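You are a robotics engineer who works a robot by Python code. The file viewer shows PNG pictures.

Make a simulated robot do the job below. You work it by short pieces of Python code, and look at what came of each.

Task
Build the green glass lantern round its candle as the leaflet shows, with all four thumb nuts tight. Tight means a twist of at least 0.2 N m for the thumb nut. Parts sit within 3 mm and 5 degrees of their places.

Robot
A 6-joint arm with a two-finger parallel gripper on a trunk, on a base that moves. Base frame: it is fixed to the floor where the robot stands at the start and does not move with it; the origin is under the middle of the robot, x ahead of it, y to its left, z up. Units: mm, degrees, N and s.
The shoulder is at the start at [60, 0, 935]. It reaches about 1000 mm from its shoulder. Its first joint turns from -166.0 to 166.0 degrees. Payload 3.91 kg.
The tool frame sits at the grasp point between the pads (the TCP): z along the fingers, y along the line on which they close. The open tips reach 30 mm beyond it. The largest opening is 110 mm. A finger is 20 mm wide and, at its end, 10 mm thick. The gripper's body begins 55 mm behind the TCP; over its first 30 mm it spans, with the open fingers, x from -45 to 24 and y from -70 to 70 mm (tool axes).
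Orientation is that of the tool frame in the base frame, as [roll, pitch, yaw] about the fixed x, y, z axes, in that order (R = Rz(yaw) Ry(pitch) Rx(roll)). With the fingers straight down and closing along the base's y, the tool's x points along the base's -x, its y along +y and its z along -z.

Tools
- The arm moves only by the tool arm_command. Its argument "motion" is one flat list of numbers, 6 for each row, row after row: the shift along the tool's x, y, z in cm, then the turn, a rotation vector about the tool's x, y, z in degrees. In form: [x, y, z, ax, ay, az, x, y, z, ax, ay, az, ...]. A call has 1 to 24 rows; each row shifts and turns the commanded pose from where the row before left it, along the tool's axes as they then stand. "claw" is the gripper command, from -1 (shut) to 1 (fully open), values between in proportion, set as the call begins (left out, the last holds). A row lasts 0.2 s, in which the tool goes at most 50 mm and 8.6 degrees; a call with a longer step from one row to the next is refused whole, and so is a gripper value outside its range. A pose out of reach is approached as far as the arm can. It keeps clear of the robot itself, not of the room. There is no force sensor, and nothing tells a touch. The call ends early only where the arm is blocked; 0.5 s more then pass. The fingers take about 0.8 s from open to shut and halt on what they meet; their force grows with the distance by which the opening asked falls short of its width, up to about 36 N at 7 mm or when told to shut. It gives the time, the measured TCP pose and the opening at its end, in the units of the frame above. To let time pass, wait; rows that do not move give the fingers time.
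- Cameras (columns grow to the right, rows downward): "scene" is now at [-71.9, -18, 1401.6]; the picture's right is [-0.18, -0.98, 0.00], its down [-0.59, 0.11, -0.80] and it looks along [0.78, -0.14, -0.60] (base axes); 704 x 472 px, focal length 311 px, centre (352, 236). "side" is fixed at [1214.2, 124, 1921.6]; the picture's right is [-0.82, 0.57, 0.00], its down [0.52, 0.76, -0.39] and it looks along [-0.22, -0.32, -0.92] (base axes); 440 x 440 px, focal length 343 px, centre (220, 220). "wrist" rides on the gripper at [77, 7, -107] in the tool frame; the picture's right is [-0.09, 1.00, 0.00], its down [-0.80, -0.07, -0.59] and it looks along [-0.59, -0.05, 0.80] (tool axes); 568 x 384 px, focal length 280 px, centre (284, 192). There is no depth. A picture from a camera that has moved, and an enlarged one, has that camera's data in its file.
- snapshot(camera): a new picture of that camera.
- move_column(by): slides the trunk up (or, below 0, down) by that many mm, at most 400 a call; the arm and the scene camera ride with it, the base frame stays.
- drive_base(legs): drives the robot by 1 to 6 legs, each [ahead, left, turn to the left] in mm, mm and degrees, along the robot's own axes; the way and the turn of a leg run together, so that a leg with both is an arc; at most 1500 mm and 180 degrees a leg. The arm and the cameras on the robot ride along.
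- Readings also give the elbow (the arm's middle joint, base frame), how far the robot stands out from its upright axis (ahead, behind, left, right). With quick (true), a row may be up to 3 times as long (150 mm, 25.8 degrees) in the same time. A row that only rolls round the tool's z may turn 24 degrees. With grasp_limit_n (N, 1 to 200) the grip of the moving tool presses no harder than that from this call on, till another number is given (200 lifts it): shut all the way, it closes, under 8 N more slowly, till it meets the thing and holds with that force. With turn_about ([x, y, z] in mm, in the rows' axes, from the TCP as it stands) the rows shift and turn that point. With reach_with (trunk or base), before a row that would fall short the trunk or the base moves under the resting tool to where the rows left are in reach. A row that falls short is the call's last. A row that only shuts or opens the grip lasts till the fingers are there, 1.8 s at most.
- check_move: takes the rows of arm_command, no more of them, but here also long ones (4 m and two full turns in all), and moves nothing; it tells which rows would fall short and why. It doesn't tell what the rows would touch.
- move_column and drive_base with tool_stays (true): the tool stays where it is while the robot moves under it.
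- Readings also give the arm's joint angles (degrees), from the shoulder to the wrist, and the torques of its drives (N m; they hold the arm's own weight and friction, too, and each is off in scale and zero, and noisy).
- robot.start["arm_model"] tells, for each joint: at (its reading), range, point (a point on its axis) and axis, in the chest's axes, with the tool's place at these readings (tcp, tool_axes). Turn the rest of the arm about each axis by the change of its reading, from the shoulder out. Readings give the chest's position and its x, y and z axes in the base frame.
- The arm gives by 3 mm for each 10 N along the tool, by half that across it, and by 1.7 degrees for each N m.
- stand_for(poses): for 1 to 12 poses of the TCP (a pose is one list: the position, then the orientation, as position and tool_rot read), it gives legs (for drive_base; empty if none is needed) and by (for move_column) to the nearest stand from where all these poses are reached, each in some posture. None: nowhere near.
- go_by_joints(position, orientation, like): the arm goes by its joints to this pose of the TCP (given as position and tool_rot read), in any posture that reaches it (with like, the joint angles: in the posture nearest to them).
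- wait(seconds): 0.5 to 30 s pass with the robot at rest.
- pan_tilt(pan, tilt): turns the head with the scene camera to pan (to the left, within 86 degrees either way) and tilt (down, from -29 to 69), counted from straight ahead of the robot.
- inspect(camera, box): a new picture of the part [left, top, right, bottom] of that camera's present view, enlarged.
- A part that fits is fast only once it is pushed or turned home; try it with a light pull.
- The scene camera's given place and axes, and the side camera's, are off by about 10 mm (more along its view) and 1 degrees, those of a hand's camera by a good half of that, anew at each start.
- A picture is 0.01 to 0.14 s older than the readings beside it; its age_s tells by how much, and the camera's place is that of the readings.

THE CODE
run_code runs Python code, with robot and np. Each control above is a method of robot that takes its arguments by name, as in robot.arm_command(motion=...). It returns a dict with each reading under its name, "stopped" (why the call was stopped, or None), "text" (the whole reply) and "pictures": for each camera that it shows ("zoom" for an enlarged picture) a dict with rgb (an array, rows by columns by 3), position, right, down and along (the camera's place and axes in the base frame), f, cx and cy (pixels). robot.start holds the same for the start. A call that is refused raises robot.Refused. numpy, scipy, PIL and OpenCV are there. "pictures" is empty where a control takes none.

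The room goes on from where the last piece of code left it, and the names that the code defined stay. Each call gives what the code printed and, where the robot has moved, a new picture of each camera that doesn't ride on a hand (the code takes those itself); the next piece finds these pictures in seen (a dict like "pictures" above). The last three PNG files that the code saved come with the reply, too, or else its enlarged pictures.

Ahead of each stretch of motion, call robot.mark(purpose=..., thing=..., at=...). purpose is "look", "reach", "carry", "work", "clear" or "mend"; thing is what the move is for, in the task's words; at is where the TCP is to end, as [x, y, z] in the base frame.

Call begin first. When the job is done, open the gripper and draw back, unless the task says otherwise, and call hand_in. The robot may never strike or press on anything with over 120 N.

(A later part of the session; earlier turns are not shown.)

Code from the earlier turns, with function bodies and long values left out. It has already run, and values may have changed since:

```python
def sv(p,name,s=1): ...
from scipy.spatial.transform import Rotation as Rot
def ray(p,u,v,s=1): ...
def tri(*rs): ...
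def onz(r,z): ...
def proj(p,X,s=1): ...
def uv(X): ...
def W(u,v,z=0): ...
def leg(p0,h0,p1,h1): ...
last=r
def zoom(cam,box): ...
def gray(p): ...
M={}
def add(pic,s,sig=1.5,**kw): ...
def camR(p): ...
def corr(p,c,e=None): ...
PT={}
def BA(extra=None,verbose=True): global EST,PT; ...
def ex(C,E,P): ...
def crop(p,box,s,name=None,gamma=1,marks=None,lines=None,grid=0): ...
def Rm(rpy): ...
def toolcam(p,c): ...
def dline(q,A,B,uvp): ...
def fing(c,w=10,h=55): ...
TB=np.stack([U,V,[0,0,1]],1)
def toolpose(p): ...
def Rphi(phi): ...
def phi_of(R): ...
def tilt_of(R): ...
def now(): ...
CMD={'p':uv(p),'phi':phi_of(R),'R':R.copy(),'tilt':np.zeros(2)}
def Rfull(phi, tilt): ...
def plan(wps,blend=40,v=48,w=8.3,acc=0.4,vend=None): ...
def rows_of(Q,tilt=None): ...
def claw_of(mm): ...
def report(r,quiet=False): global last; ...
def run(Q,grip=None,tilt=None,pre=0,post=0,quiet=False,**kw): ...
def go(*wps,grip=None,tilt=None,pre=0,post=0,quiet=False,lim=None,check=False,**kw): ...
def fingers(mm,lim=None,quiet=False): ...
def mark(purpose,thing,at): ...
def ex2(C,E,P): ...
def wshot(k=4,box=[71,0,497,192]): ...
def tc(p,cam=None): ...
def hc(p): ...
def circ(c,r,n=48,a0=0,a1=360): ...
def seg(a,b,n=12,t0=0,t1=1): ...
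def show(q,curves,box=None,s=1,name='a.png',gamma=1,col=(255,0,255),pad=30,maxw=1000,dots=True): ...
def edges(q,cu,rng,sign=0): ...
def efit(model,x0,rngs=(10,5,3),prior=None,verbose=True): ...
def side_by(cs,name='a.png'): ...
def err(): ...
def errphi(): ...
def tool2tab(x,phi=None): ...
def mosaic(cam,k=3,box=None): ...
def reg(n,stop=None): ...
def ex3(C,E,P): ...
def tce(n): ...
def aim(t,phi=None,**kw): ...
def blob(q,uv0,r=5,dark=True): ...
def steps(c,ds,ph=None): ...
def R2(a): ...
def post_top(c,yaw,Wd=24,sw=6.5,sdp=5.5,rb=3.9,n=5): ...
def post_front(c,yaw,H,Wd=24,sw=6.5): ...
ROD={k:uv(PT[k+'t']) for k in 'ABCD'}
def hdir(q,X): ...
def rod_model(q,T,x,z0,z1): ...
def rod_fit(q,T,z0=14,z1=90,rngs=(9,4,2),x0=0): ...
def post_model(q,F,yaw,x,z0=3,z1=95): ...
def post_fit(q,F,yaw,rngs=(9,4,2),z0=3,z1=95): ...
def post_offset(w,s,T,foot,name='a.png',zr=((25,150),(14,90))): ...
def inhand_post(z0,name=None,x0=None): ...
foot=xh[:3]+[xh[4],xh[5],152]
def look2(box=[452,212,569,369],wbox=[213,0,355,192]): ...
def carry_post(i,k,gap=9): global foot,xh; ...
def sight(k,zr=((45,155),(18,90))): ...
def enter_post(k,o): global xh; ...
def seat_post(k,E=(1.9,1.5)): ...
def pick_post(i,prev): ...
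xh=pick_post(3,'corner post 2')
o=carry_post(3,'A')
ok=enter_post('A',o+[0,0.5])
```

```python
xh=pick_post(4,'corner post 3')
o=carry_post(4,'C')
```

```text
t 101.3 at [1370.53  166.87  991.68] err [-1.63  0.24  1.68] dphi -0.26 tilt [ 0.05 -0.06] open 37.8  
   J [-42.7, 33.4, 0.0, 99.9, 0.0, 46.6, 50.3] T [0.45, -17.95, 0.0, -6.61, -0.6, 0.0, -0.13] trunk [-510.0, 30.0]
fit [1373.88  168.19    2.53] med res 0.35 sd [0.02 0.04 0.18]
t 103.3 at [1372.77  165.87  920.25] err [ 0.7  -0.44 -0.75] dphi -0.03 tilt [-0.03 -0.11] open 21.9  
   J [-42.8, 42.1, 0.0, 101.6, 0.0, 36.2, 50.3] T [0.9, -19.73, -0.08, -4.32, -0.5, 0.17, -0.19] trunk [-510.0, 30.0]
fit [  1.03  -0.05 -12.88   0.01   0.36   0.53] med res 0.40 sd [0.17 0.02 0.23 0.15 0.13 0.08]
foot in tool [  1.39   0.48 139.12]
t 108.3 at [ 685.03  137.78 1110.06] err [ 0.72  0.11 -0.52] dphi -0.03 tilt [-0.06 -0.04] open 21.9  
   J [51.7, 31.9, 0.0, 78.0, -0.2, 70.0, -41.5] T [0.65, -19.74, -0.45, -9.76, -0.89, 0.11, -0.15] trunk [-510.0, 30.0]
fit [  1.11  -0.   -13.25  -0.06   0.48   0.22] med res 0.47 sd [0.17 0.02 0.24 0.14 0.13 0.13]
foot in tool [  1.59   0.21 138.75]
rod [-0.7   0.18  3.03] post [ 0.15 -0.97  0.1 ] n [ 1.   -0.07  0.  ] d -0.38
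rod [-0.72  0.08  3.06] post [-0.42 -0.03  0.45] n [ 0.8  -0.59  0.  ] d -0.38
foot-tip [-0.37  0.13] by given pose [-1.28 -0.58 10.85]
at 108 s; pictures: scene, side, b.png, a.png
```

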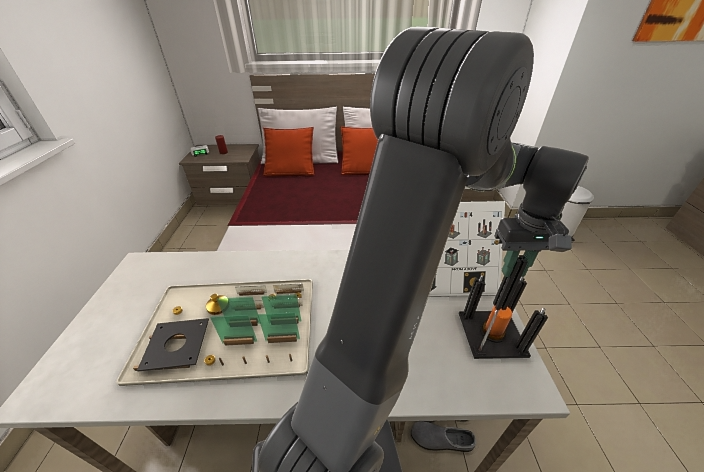

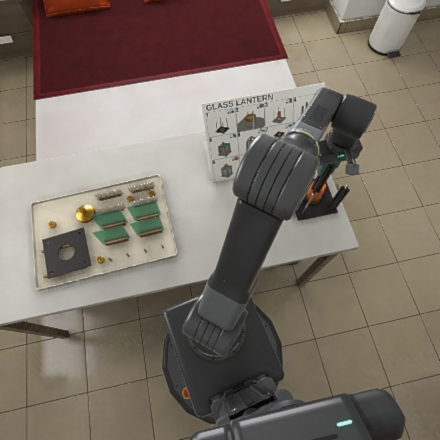

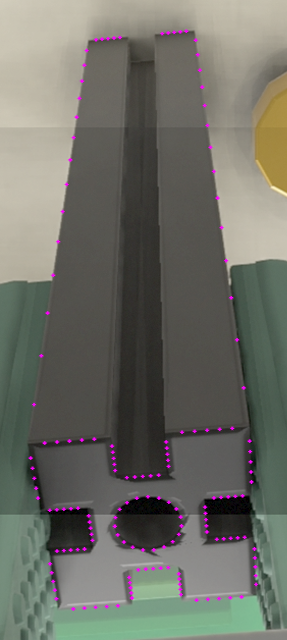

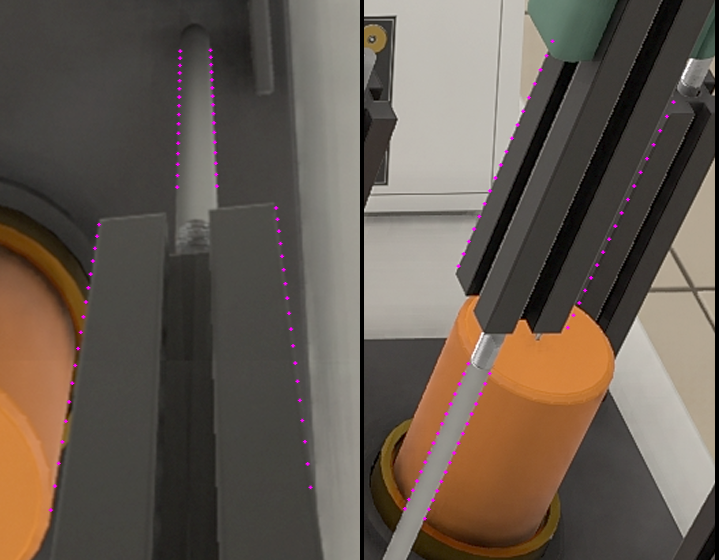

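```python
ok=enter_post('C',np.array([-.45,-.45]))
if ok: seat_post('C',(1.8,1.7))
```

```text
t 109.9 at [ 686.14  138.9  1090.6 ] err [1.38 0.78 0.19] dphi -0.06 tilt [-0.06  0.08] open 21.9  
   J [51.8, 33.2, 0.0, 79.8, -0.2, 67.0, -41.6] T [0.61, -21.04, -0.36, -9.01, -0.96, -0.05, -0.18] trunk [-510.0, 30.0]
fit [  1.11  -0.   -13.23  -0.04   0.48   0.24] med res 0.39 sd [0.14 0.02 0.2  0.13 0.12 0.13]
foot in tool [  1.58   0.24 138.77]
entered
t 112.6 at [686.72 138.21 928.75] err [2.24 1.4  1.89] dphi 0.03 tilt [-0.09  0.12] open 21.9  
   J [51.7, 47.6, 0.0, 86.8, -0.2, 45.6, -41.5] T [-0.4, -20.32, -0.01, -6.75, -0.39, -0.64, -0.2] trunk [-510.0, 30.0]
fit [  1.23   0.01 -13.41  -0.04   0.08   0.29] med res 0.60 sd [0.16 0.03 0.23 0.17 0.15 0.16]
foot in tool [  1.31   0.3  138.59]
foot z 790.2
rods [np.float64(1.03), np.float64(-0.61)]
at 113 s; pictures: scene, side, a.png
```

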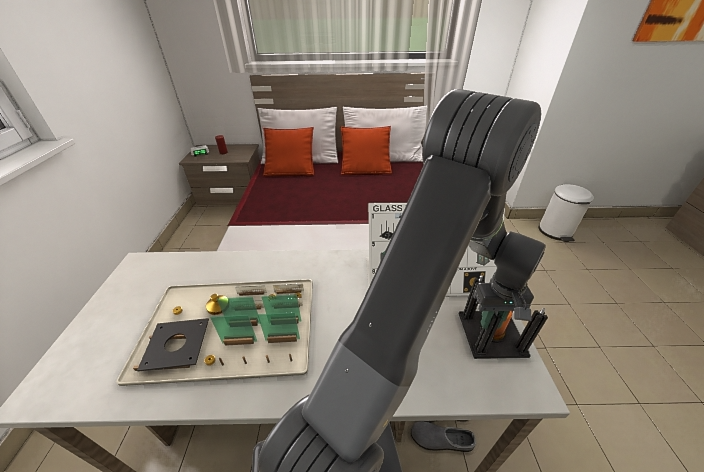

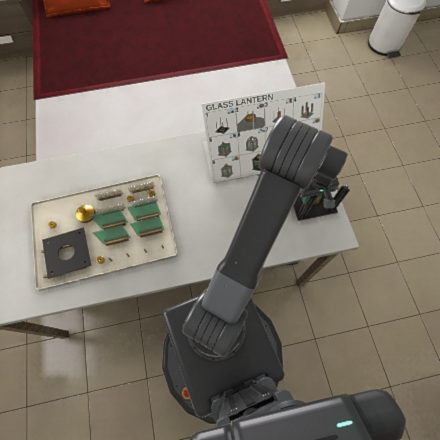

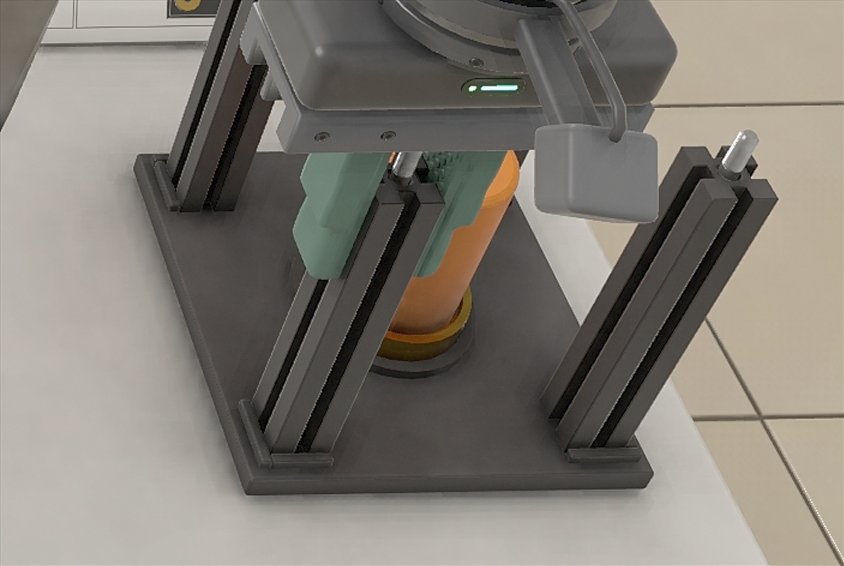

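```python
add('sc4t',1.1,2,g4b=(705,176),g4a=(942,165),g3b=(998,161),g3a=(1231,150),g2b=(661,297),g2a=(912,283),g1b=(973,280),g1a=(1218,266),
    s4b=(825,100),s4a=(1024,90),s3b=(1075,88),s3a=(1271,77),s2b=(793,200),s2a=(1003,186),s1b=(1057,183),s1a=(1265,172))
add('b',2.4,2.5,g4b=(92,466),g4a=(404,391),g3b=(482,372),g3a=(786,301),g2b=(116,642),g2a=(433,566),g1b=(513,547),g1a=(820,475),
    s4b=(139,249),s4a=(416,185),s3b=(490,170),s3a=(761,104),s2b=(160,405),s2a=(445,336),s1b=(515,321),s1a=(795,254))
add('s1',1.8,2,g1a=(527,408),g1b=(545,322),g2a=(551,303),g2b=(567,220),g3a=(686,415),g3b=(696,328),g4a=(698,302),g4b=(707,228),s3a=(977,643),s3b=(973,543),s4b=(967,432),s1a=(823,633),s1b=(825,535),s2b=(829,425))
sd=BA(ex3)
for k in ['g1','g2','g3','g4','s1','s2','s3','s4']:
    a,b=uv(PT[k+'a']),uv(PT[k+'b']); d=b-a; print(k,(a+b)/2,'W %.1f yaw %.1f dz %.1f'%(np.linalg.norm(d),np.degrees(np.arctan2(d[1],d[0])),d[2]))
```

```text
cost 72.72491627594003 259
side [ 0.06 -5.4   5.89 -0.15 -0.25 -0.34] +- [1.89 2.13 1.21 0.1  0.09 0.05]
scene [-0.11  6.52  0.75 -1.27 -0.03  0.61] +- [1.42 1.32 1.12 0.1  0.1  0.09]
wrist [-0.58  4.38  1.69 -0.28  0.51  0.37] +- [0.28 0.3  0.22 0.1  0.1  0.07]
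out ('W0', 'Ab', array([ 3.54, -3.86]))
out ('W0', 'Cb', array([-0.07, -3.51]))
out ('W0', 'ring', array([-0.66,  2.52]))
g1 [1227.05   95.43  900.51] W 95.2 yaw 2.6 dz -1.3
g2 [1346.82  100.66  899.52] W 96.0 yaw 3.1 dz 1.3
g3 [1229.75   35.23  900.77] W 95.9 yaw 2.4 dz -1.3
g4 [1349.49   41.13  900.49] W 96.9 yaw 2.3 dz -2.1
s1 [1232.53  -24.79  816.15] W 96.1 yaw 2.7 dz -0.9
s2 [1352.94  -19.5   814.86] W 96.2 yaw 3.2 dz -0.8
s3 [1235.65  -84.67  815.7 ] W 95.0 yaw 2.8 dz -0.6
s4 [1355.9   -79.75  814.64] W 95.0 yaw 3.1 dz 0.4
at 113 s; pictures: none, as the robot has not moved
```

```python
G={k:(uv(PT[k+'a'])+uv(PT[k+'b']))/2 for k in ['g1','g2','g3','g4','s1','s2','s3','s4']}
mark('clear','corner post 4',(*CMD['p'][:2],1010))
fingers(34,quiet=True)
c=CMD['p'].copy(); P=G['g1']
mark('reach','glass pane 1',(P[0],P[1],900))
t=np.r_[P[:2],950]-[1.7,0.8,0]
go((c[0],c[1],1025,90),(t[0]-50,t[1]+4,1010,182.7),(*t,182.7),blend=[35,50],v=49.5,tilt=(0,0))
M['w20']=wshot(box=[213,0,355,288]); q=tc(M['w20'])
def pane_lines(c,yaw,Wd=96,H=118,T=4):
    R=R2(yaw); h=Wd/2; t=T/2
    return [seg(a,b,n,.04,.96)@R.T+c for a,b,n in [((-h,t,0),(h,t,0),16),((-h,-t,0),(h,-t,0),16),((h,t,0),(h,t,-H),12),((h,-t,0),(h,-t,-H),12),((h,-t,0),(h,t,0),3),((-h,-t,0),(-h,t,0),3),((h,-t,-H),(h,t,-H),3)]]
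a=show(q,pane_lines(np.r_[P[:2],900.5],182.7),[0,0,568,900],1.2,None); b=crop(q,[0,0,568,900],1.2); b['ov']=b['rgb']; side_by([a,b])
```

```text
t 117.7 at [1227.52   94.73  950.39] err [2.16 0.1  0.39] dphi -0.03 tilt [ 0.06 -0.01] open 33.8  
   J [-21.2, 36.9, 0.0, 104.5, 0.0, 38.6, -61.4] T [0.19, -17.89, -0.09, -5.68, -0.5, 0.04, -0.16] trunk [-510.0, 30.0]
at 118 s; pictures: scene, side, a.png
```

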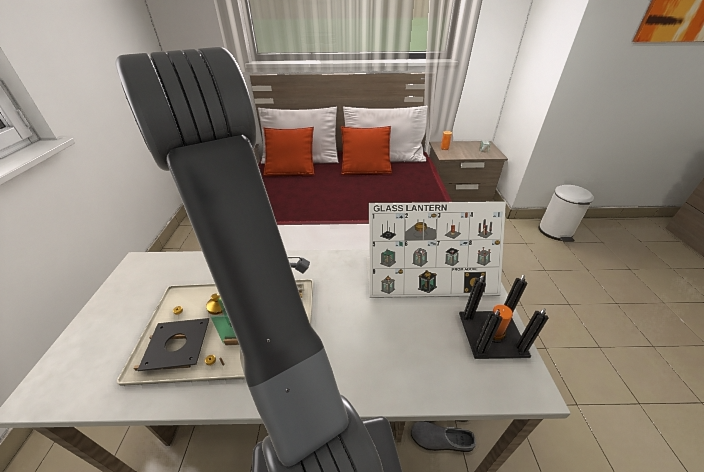

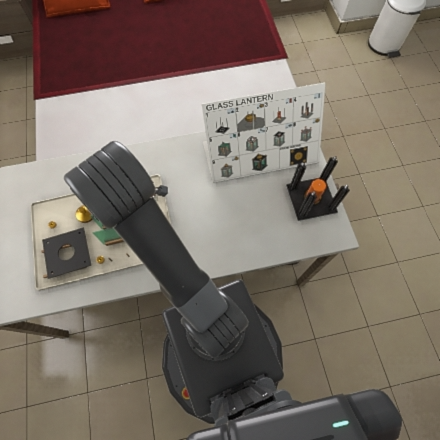

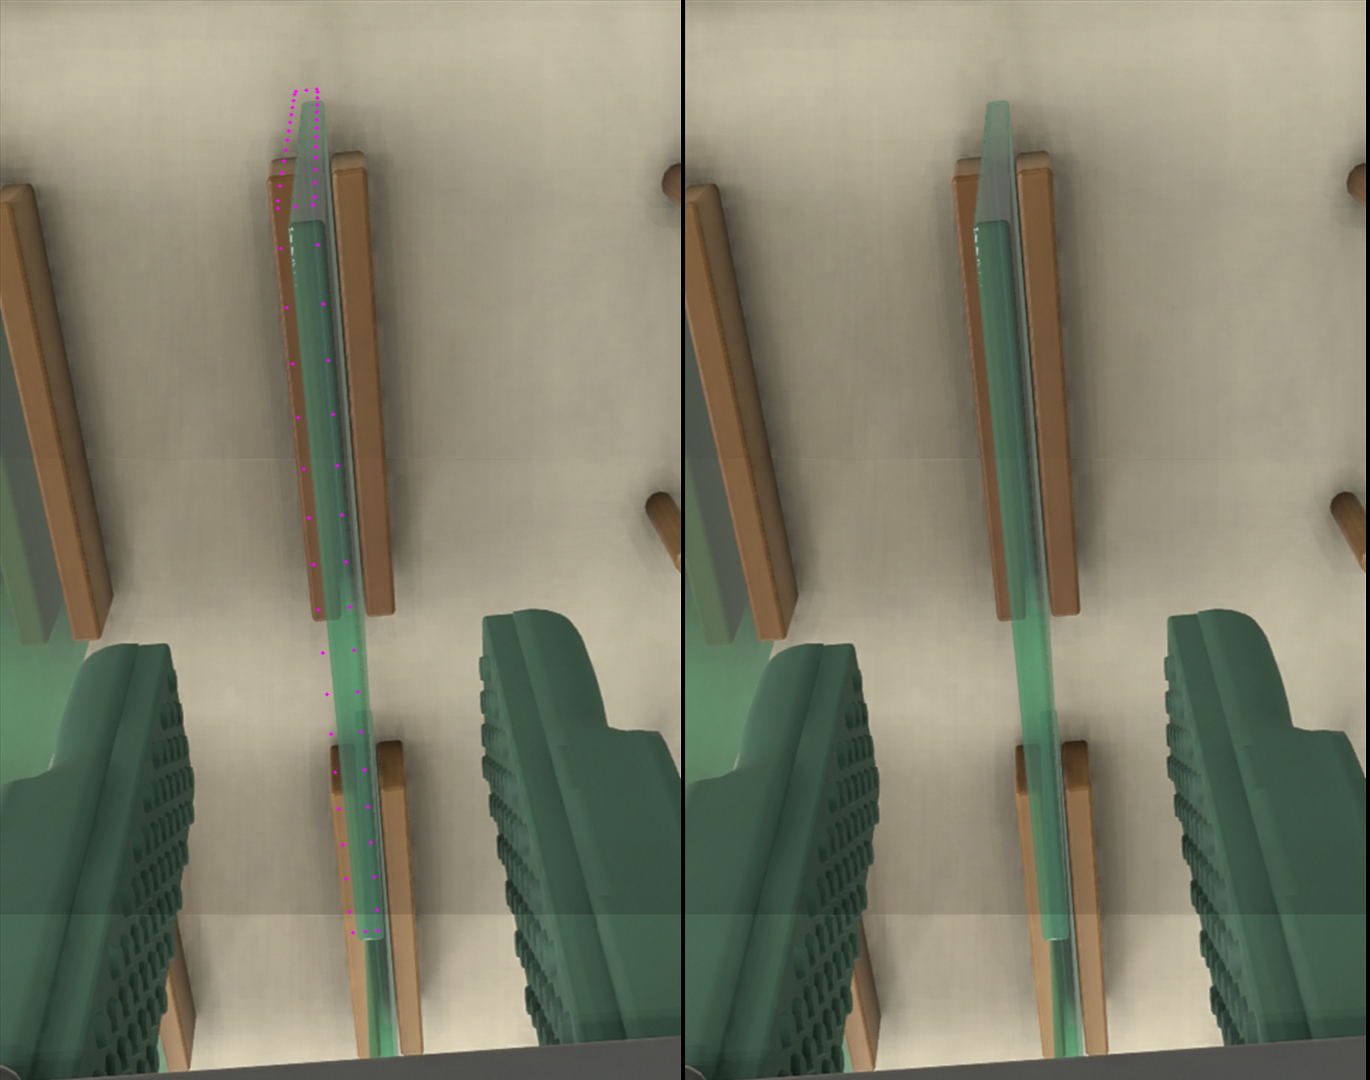

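```python
def pane_lines(c,yaw,Wd=96,H=118,T=4,lean=(0,0)):
    R=R2(yaw); h=Wd/2; t=T/2; lx,ly=lean
    L=[((-h,t,0),(h,t,0),16),((-h,-t,0),(h,-t,0),16),((h,t,0),(h+lx,t+ly,-H),12),((h,-t,0),(h+lx,-t+ly,-H),12),((h,-t*.6,0),(h,t*.6,0),4),((-h,-t*.6,0),(-h,t*.6,0),4),((h+lx,-t*.6+ly,-H),(h+lx,t*.6+ly,-H),4)]
    return [seg(a,b,n,.06,.94)@R.T+c for a,b,n in L]
xg=efit(lambda x:[(q,cu) for cu in pane_lines([x[0],x[1],900.5],x[2],x[3],117.5,x[4],x[5:7])],[P[0]+1.5,P[1]+1.1,182.7,96,3.8,0,0],rngs=(8,4,3))
show(q,pane_lines([xg[0],xg[1],900.5],xg[2],xg[3],117.5,xg[4],xg[5:7]),maxw=1100);
```

```text
fit [1228.57   96.78  182.53   96.22    4.76   -0.2    -0.02] med res 0.23 sd [0.07 0.03 0.07 0.14 0.06 0.13 0.15]
at 118 s; pictures: a.png
```

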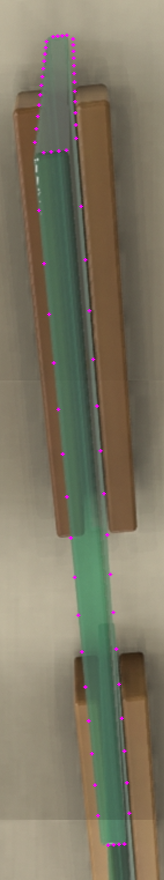

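```python
t=np.array([1228.3-1.9,96.1-1.0,900.5])
go((t[0],t[1],930,182.6),(*t,182.6),v=25,grip=20,quiet=True)
fingers(0,lim=25)
def pane_hand_model(x,H=117.5,T=4.0):
    # x: top centre xyz, yaw, foot shift x, foot shift y, width
    R=Rot.from_rotvec([-x[5]/H,x[4]/H,0]).as_matrix()@R2(x[3]); h=x[6]/2; t=T/2
    L=[((14,t,0),(h,t,0),10),((14,-t,0),(h,-t,0),10),((h,t,0),(h,t,H),14),((h,-t,0),(h,-t,H),14),((h,-t*.6,0),(h,t*.6,0),4),((h,-t*.6,H),(h,t*.6,H),4),((-40,-t,0),(-12,-t,0),6)]
    return [seg(a,b,n,.06,.94)@R.T+x[:3] for a,b,n in L]
M['w21']=wshot(box=[213,0,355,288]); h=hc(M['w21'])
a=show(h,pane_hand_model([0,0,0,0,0,0,96.2]),[100,0,468,900],1.2,None); b=crop(h,[100,0,468,900],1.2); b['ov']=b['rgb']; side_by([a,b])
```

```text
t 121.3 at [1227.37   94.6   900.32] err [ 0.97 -0.5  -0.18] dphi 0.07 tilt [0.17 0.17] open 3.5  
   J [-21.2, 43.6, 0.0, 105.3, 0.5, 31.0, -61.8] T [0.24, -19.65, -0.25, -4.5, -0.58, -0.1, -0.15] trunk [-510.0, 30.0]
at 121 s; pictures: scene, side, a.png
```

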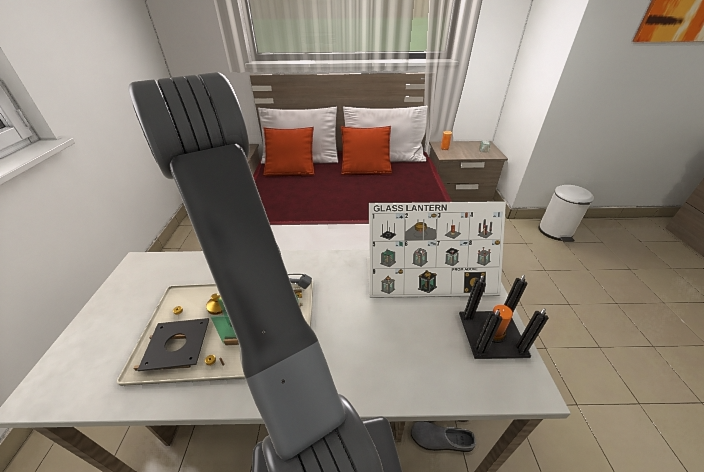

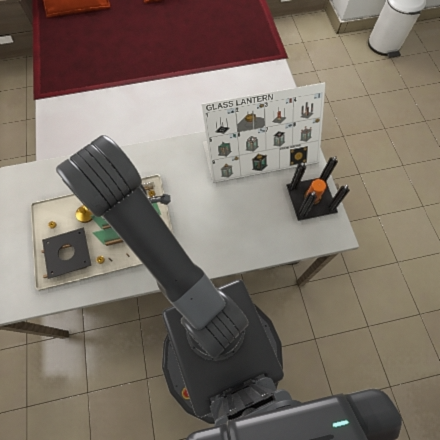

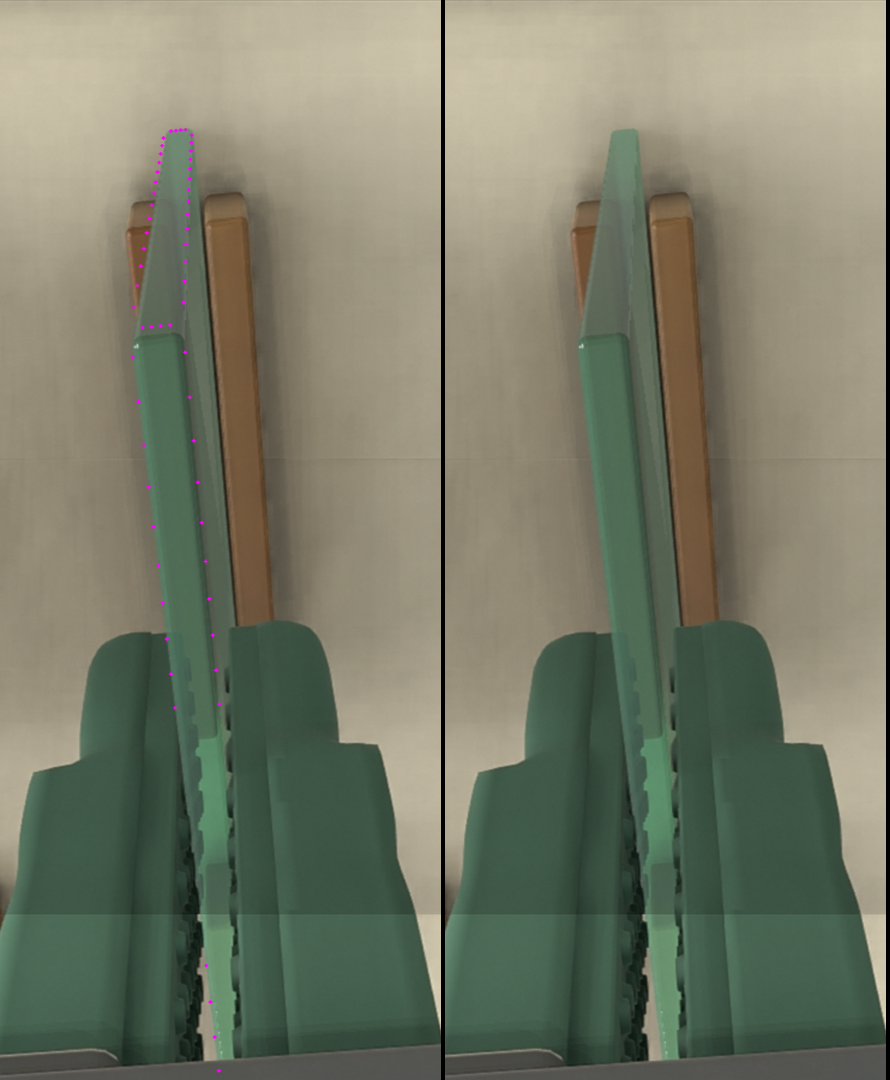

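```python
def pane_in_hand(x0,w=None,H=117.5,T=3.5,name=None):
    w=w or wshot(box=[213,0,355,288]); h=hc(w)
    x=efit(lambda x:[(h,c) for c in pane_hand_model(x,H,T)[:6]],x0,rngs=(10,5,3),prior=[9,9,.1,9,9,9,.05])
    if name: show(h,pane_hand_model(x,H,T),maxw=900,name=name)
    return x
xg=pane_in_hand([-.5,0,0,0,0,0,96.2],M['w21'])
def posts_fit(q,keys='ABCD',x0=None,rngs=(4,2.5,2),z=941.5,name=None):
    out={}; cs=[]
    for k in keys:
        x=efit(lambda x:[(q,c) for c in post_top([x[0],x[1],z],x[2],21.8,5.4,4.9,3.5,n=6)[:-1]],(x0 or {}).get(k,[*ROD[k][:2],0]),rngs=rngs,verbose=False)
        out[k]=x; cs+=post_top([x[0],x[1],z],x[2],21.8,5.4,4.9,3.5,n=3)[:-1]
    return out,cs
M['sc21']=mosaic('scene',6,[447,268,564,346]); s=tc(M['sc21'])
PS,cs=posts_fit(s,x0={k:[ROD[k][0]-.5,ROD[k][1]+.2,0] for k in 'ABCD'})
for k in 'ABCD': print(k,PS[k],PS[k][:2]-ROD[k][:2],rod_fit(s,ROD[k],2,17,(3,2),-.5)[0])
show(s,cs,[120,20,640,340],2.6,gamma=.6);
```

```text
fit [-0.51 -0.58 -0.    0.7   0.66  0.16 96.2 ] med res 0.39 sd [0.05 0.12 0.1  0.2  0.09 0.17 0.05]
A [685.92  29.78   0.78] [-0.59 -0.15] [-0.45 -0.01  3.1 ]
B [575.57  29.45   0.45] [-1.23 -0.53] [-0.44 -0.03  3.05]
C [685.24 139.86   0.28] [-1.15 -0.01] [-0.61 -0.02  3.07]
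D [575.21 139.53  -0.29] [-1.19 -0.07] [-0.56 -0.01  3.05]
at 121 s; pictures: a.png
```

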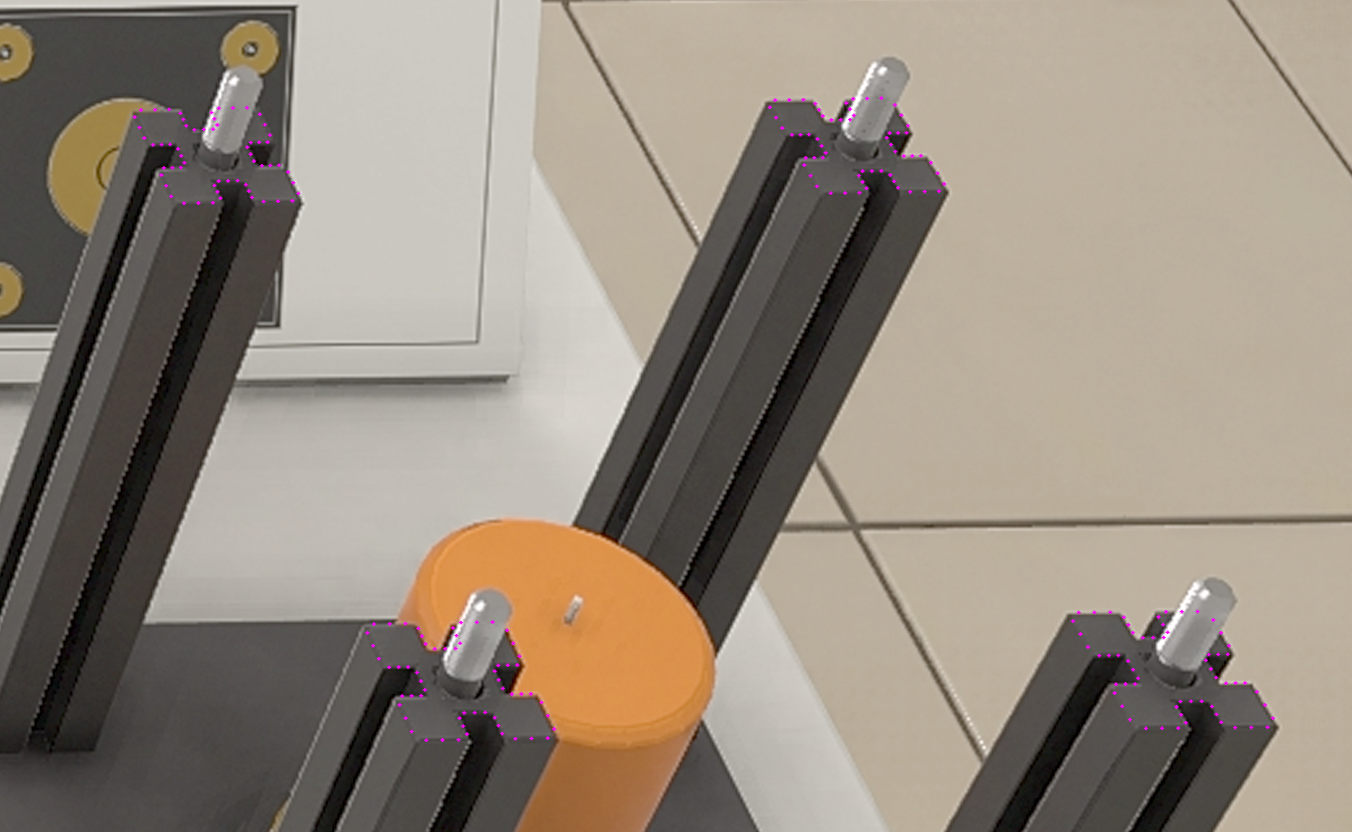

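```python
def pane_in_hand(x0,w=None,H=117.5,T=3.5,name=None):
    w=w or wshot(box=[213,0,355,192]); h=hc(w); x0=np.array(x0,float); x0[1]=0; x0[3]=0
    def mdl(x):
        c=pane_hand_model(x,H,T); return [(h,c[i]) for i in (0,1,2,3,4,5)]
    x=efit(mdl,x0,rngs=(10,4,2.5),prior=[9,.03,.03,.03,9,1,.02])
    if name: show(h,pane_hand_model(x,H,T)[:6],maxw=900,name=name)
    return x
xg=pane_in_hand([-.5,0,0,0,0,0,96.2],M['w21'])
SIDE={'AB':('B','A',180.17),'CD':('D','C',180.17),'BD':('D','B',90.2),'AC':('C','A',90.3)}   # near post, far post, phi
def carry_pane(thing,side,H=117.5,gap=9,zend=907):
    n,f,ph=SIDE[side]; C=np.r_[(ROD[n][:2]+ROD[f][:2])/2,941.5]; c=CMD['p'].copy()
    mark('carry',thing,(C[0],C[1],zend))
    t=C+[0,0,gap]-tool2tab([xg[0]+xg[4],0,xg[2]+H],ph)-[1.5,0.4,-.5]; zt=t[2]-gap+42
    go((c[0],c[1],c[2]+90),(800,t[1]+(c[1]-t[1])*.3,zt+2),(t[0],t[1],zt,ph),(*t,ph),blend=[55,70,14],v=49.5,tilt=(-.05,0))
xg0=xg.copy()
carry_pane('glass pane 1','AB')
M['w22']=wshot(); M['sc22']=mosaic('scene',6,[447,245,564,323])
a=crop(M['w22'],[400,0,1700,760],0.8,None,.7); b=crop(M['sc22'],[100,0,650,472],1.2,None,.7); a['ov']=a['rgb']; b['ov']=b['rgb']; side_by([a,b])
```

```text
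fit [-0.51  0.   -0.    0.    0.66  0.14 96.2 ] med res 0.54 sd [0.04 0.03 0.03 0.03 0.08 0.12 0.02]
t 125.8 at [ 629.18   29.74 1066.91] err [-1.12  0.18 -1.59] dphi -0.02 tilt [ 0.15 -0.01] open 3.5  
   J [49.1, 48.4, 0.0, 57.0, 0.1, 74.5, -129.1] T [0.11, -27.27, -0.19, -9.56, -1.08, -0.11, -0.09] trunk [-510.0, 30.0]
at 126 s; pictures: scene, side, a.png
```

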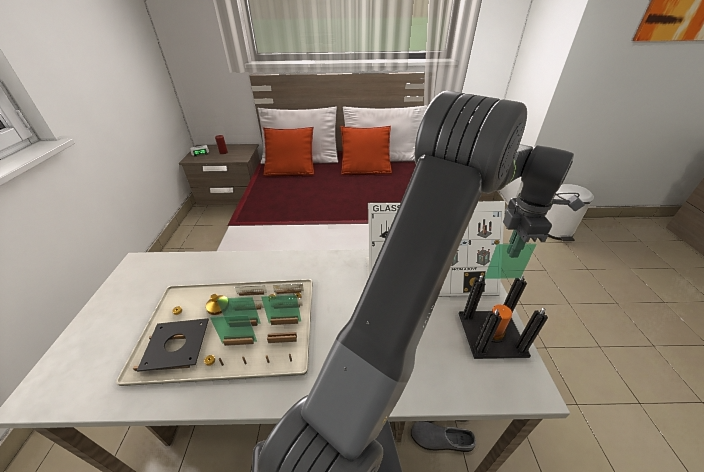

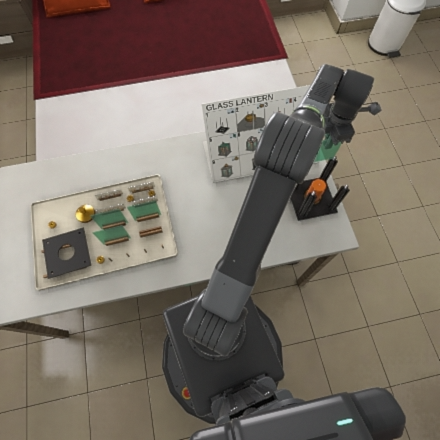

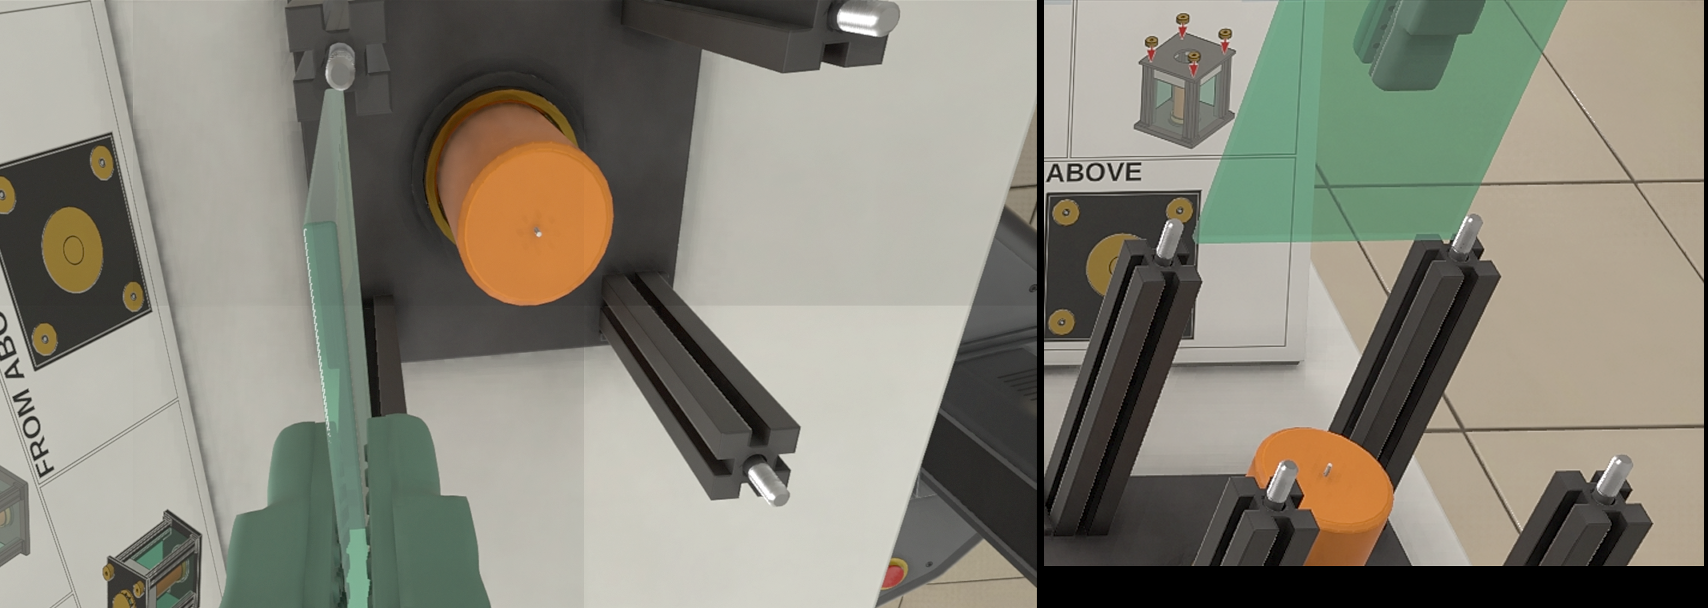

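```python
PSm=np.mean([PS[k][:2] for k in 'ABCD'],0); LC=np.mean([ROD[k][:2] for k in 'ABCD'],0)
def lant(x,k):   # post k's top centre and yaw with the lantern shifted by x=(du,dv,dz,dyaw)
    p=R2(x[3])@np.r_[PS[k][:2]-PSm,0]; return np.r_[LC+x[:2],941.5+x[2]]+p,PS[k][2]+x[3]
def lant_curves(x,keys,n=5):
    cs=[]
    for k in keys:
        c,y=lant(x,k); cs+=post_top(c,y,21.8,5.4,4.9,3.5,n=n)[:-1]
    return cs
def lant_fit(q,keys,x0=(0,0,0,0),rngs=(12,6,3,2)):
    return efit(lambda x:[(q,c) for c in lant_curves(x,keys)],x0,rngs=rngs,prior=[9,9,1.5,1])
def groove_report(xl,cn,cf,side):
    n,f,ph=SIDE[side]; out=[]
    ax=tool2tab([1,0,0],ph); ay=tool2tab([0,1,0],ph)
    for k,cor,sg in ((n,cn,1),(f,cf,-1)):
        c,y=lant(xl,k); g=c-sg*R2(y-0.2)@ax*6.9      # where the pane's corner belongs
        d=cor-g; out.append([d@ax,d@ay,d[2]])
    return np.array(out)
def pane_scene_model(x,F,R,H,Wd,top=100):
    c=F+np.r_[x[:2],x[2]]; ax,ay,az=R.T; ax=R2(x[3])@ax; ay=R2(x[3])@ay
    o=SCP-c; sy=np.sign(o@ay); sx=np.sign(o@ax); h=Wd/2; t=1.75
    a=c+ax*sx*h-ay*sy*t; b=c-ax*sx*h+ay*sy*t
    return [seg(a-az*6,a-az*top,16),seg(b-az*22,b-az*top,16),seg(c+ax*(h-14)+ay*sy*t,c-ax*(h-14)+ay*sy*t,16)]
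def pane_sight(side,w,s,H=117.5,T=3.5,name='a.png',scene=True):
    global xg,SCP
    n,f,ph=SIDE[side]; xg=pane_in_hand(xg,w,H,T)
    t,R=toolpose(w); t=uv(t); R=TB.T@R; q=tc(w)
    Ry=Rot.from_rotvec([0,xg[4]/H,0]).as_matrix(); Ft=xg[:3]+[xg[4],xg[5],H]
    F=t+R@Ft; ex_=R@Ry@[xg[6]/2,0,0]
    keys=[k for k in 'ABCD' if k!=f]; xl=lant_fit(q,keys)
    rw=groove_report(xl,F+ex_,F-ex_,side); print('wrist: along, across, up (near, far)',rw.round(2).tolist())
    ov=[show(q,lant_curves(xl,keys,3),name=None,maxw=900,gamma=.7)]
    if scene:
        q=tc(s); SCP=q['position']; xs=lant_fit(q,'ABCD',[*(PSm-LC),0,0],(3,2))
        xp=efit(lambda x:[(q,c) for c in pane_scene_model(x,F,R@Ry,H,xg[6],min(100,H-3))],[xs[0]-xl[0],xs[1]-xl[1],xs[2]-xl[2],xs[3]-xl[3]],rngs=(5,3,2),prior=[9,9,.3,.3])
        F2=F+xp[:3]; e2=R2(xp[3])@ex_; rs=groove_report(xs,F2+e2,F2-e2,side); print('scene:',rs.round(2).tolist())
        ov.append(show(q,pane_scene_model(xp,F,R@Ry,H,xg[6],min(100,H-3)),name=None,maxw=600,gamma=.7))
    side_by(ov,name); return rw
rw=pane_sight('AB',M['w22'],M['sc22'])
```

```text
fit [-0.43  0.17 -0.   -0.    0.11 -0.25 96.2 ] med res 0.39 sd [0.04 0.04 0.03 0.03 0.12 0.11 0.02]
fit [ 1.06  1.61  0.08 -0.15] med res 0.21 sd [0.03 0.04 0.1  0.02]
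wrist: along, across, up (near, far) [[2.73, -1.92, 7.75], [3.07, -1.61, 7.91]]
fit [-0.64  0.1   0.39  0.02] med res 0.28 sd [0.28 0.36 0.43 0.04]
fit [-2.08 -1.83  0.3   0.23] med res 0.06 sd [0.24 0.33 0.3  0.14]
scene: [[3.27, -2.29, 7.73], [3.62, -1.88, 7.89]]
at 126 s; pictures: a.png
```

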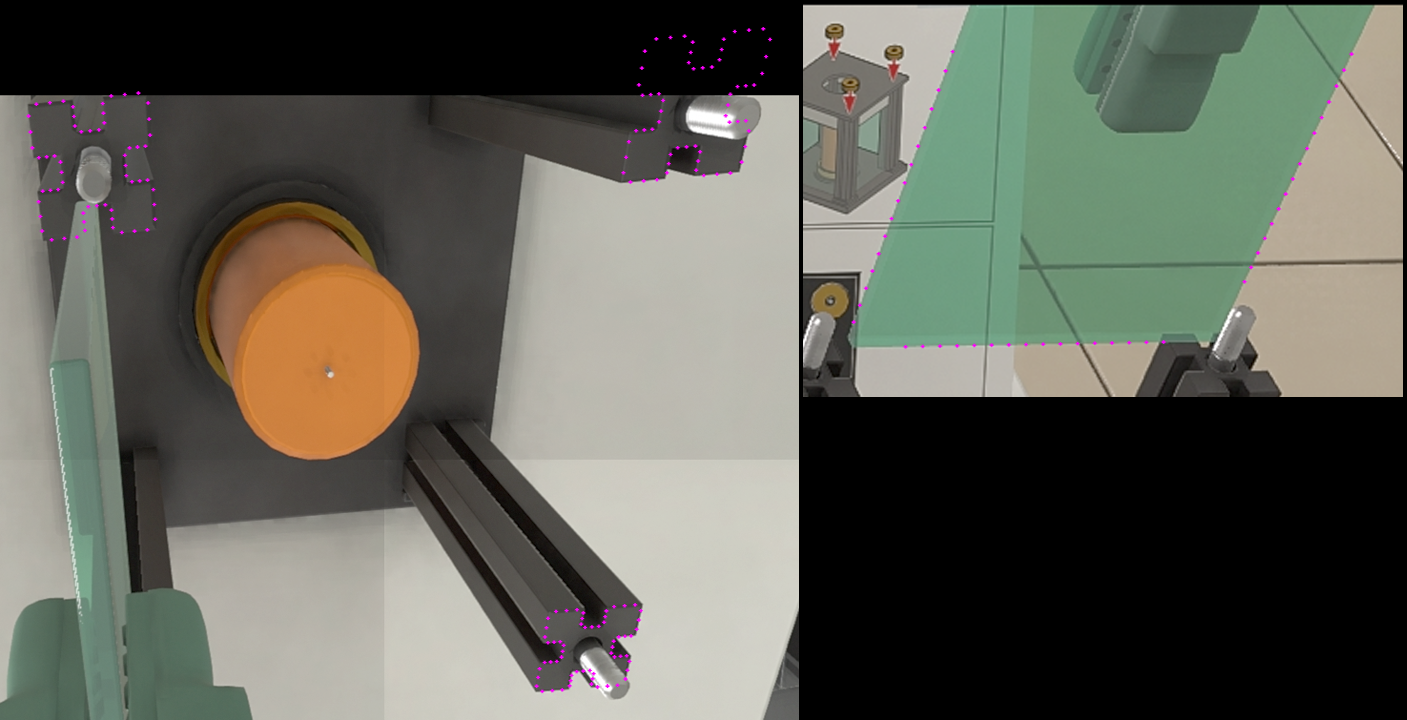

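```python
def pane_fix(rw,gap,k=1.0):
    m=rw.mean(0); d=-tool2tab([m[0],m[1],0])*k; d[2]=gap-m[2]
    dph=np.degrees((rw[0,1]-rw[1,1])/96)   # near end toward +y of the tool = clockwise from above
    return d,dph
def plook(): 
    M['lw']=wshot(); M['ls']=mosaic('scene',6,[447,255,564,333]); return M['lw'],M['ls']
d,dph=pane_fix(rw,3.5,0.85); print(d,dph)
go(list(CMD['p']+d)+[CMD['phi']+dph],v=4)
rw=pane_sight('AB',*plook())
```

```text
[ 2.46  1.51 -4.33] -0.185673099120482
t 126.7 at [ 633.98   31.35 1062.64] err [ 1.22  0.28 -1.53] dphi 0.23 tilt [ 0.11 -0.03] open 3.5  
   J [48.9, 48.0, 0.0, 58.4, 0.1, 73.5, -128.9] T [-0.15, -26.88, -0.07, -9.52, -0.98, -0.05, -0.12] trunk [-510.0, 30.0]
fit [-0.42  0.17 -0.   -0.    0.17 -0.25 96.2 ] med res 0.32 sd [0.04 0.04 0.03 0.03 0.08 0.11 0.02]
fit [ 1.12  0.93 -0.2  -0.08] med res 0.13 sd [0.03 0.04 0.09 0.02]
wrist: along, across, up (near, far) [[-1.8, 0.34, 3.83], [-1.45, 0.65, 3.87]]
fit [-0.87  0.1   0.24 -0.01] med res 0.29 sd [0.29 0.36 0.43 0.04]
fit [-2.33 -1.14  0.44  0.09] med res 0.08 sd [0.25 0.32 0.3  0.16]
scene: [[-1.39, 0.01, 3.83], [-1.04, 0.35, 3.87]]
at 127 s; pictures: scene, side, a.png
```

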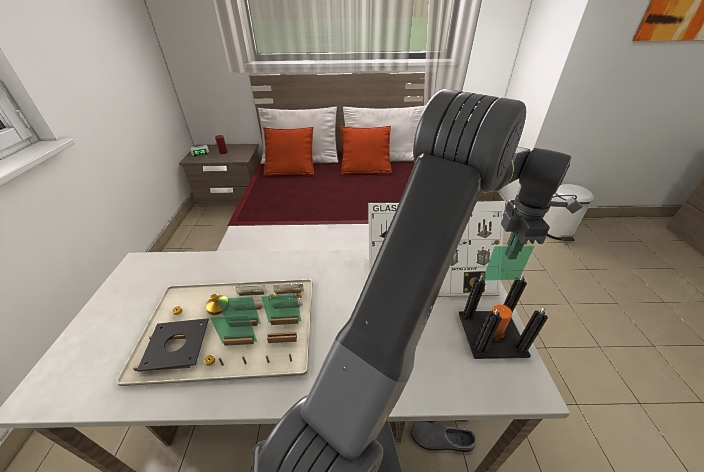

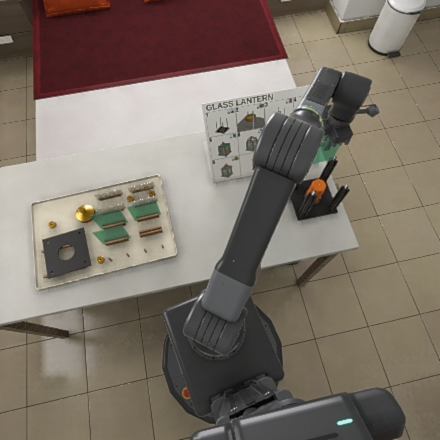

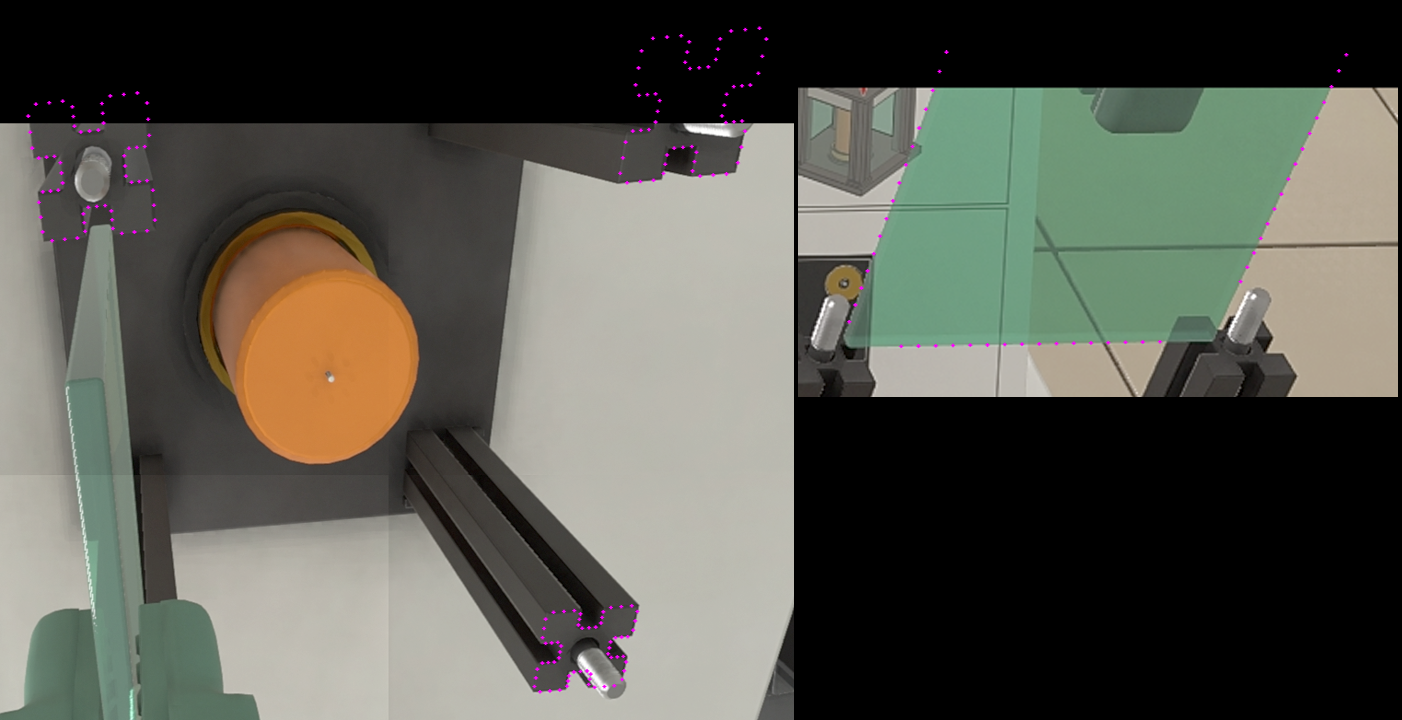

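```python
d=np.array([-1.35,-0.3,-2.2])
go(list(CMD['p']+d)+[CMD['phi']-0.15],v=1.5)
rw=pane_sight('AB',*plook())
```

```text
t 127.8 at [ 633.57   32.34 1060.12] err [ 2.16  1.58 -1.86] dphi -0.17 tilt [ 0.23 -0.01] open 3.5  
   J [49.0, 48.3, 0.0, 58.4, 0.1, 73.3, -128.5] T [0.43, -27.09, -0.19, -9.57, -0.87, -0.1, -0.18] trunk [-510.0, 30.0]
fit [-0.42  0.17 -0.   -0.    0.17 -0.24 96.2 ] med res 0.38 sd [0.04 0.04 0.03 0.03 0.08 0.11 0.02]
fit [ 1.52  1.47  0.04 -0.14] med res 0.17 sd [0.03 0.04 0.09 0.02]
wrist: along, across, up (near, far) [[-1.31, 1.26, 0.95], [-0.96, 0.73, 1.21]]
fit [-0.86  0.11  0.28 -0.01] med res 0.30 sd [0.3  0.37 0.45 0.04]
fit [-2.57 -1.56  0.23  0.22] med res 0.09 sd [0.24 0.32 0.3  0.16]
scene: [[-1.0, 0.98, 0.94], [-0.65, 0.61, 1.2]]
at 128 s; pictures: scene, side, a.png
```

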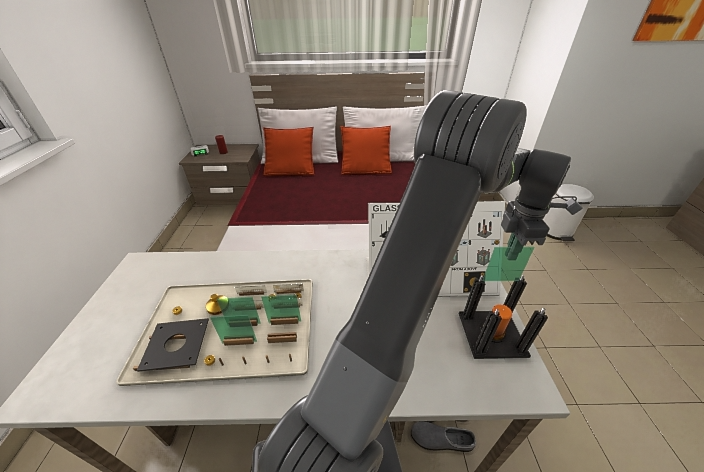

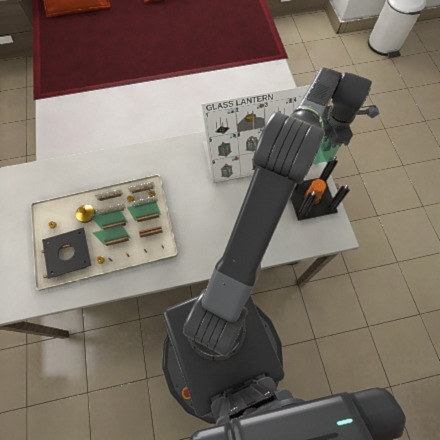

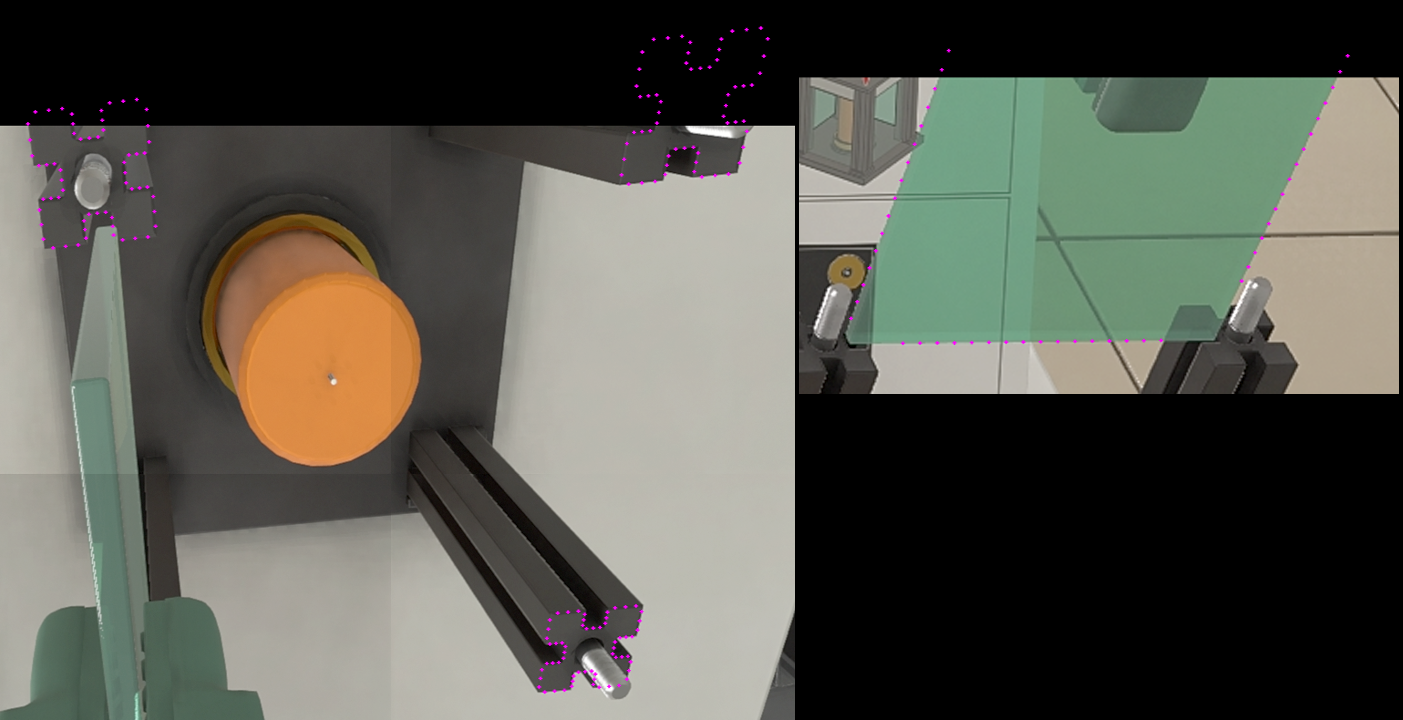

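```python
c=CMD['p'].copy()
run(steps(c,[(-.85,-.75,0,.1),(-.85,-.75,-.8,.1),(-.8,-.7,-2.3,.1),(-.7,-.6,-4.5,.1),(-.7,-.6,-7,.1)]))
rw=pane_sight('AB',*plook())
```

```text
t 129.2 at [ 631.78   31.81 1053.58] err [ 1.07  1.65 -1.39] dphi -0.19 tilt [0.21 0.03] open 3.5  
   J [49.0, 48.8, 0.0, 58.7, 0.1, 72.5, -128.5] T [-0.17, -26.43, 0.01, -9.52, -1.04, -0.08, -0.11] trunk [-510.0, 30.0]
fit [-0.42  0.17 -0.   -0.    0.17 -0.22 96.2 ] med res 0.40 sd [0.04 0.04 0.03 0.03 0.08 0.11 0.02]
fit [ 0.23  1.7   0.29 -0.09] med res 0.22 sd [0.03 0.04 0.09 0.02]
wrist: along, across, up (near, far) [[-0.72, 0.57, -5.82], [-0.37, 0.11, -5.6]]
fit [-0.96 -0.1   0.07 -0.03] med res 0.28 sd [0.29 0.36 0.44 0.04]
fit [-1.37 -1.79 -0.24  0.11] med res 0.12 sd [0.24 0.32 0.3  0.16]
scene: [[-0.47, 0.54, -5.83], [-0.13, 0.14, -5.61]]
at 129 s; pictures: scene, side, a.png
```

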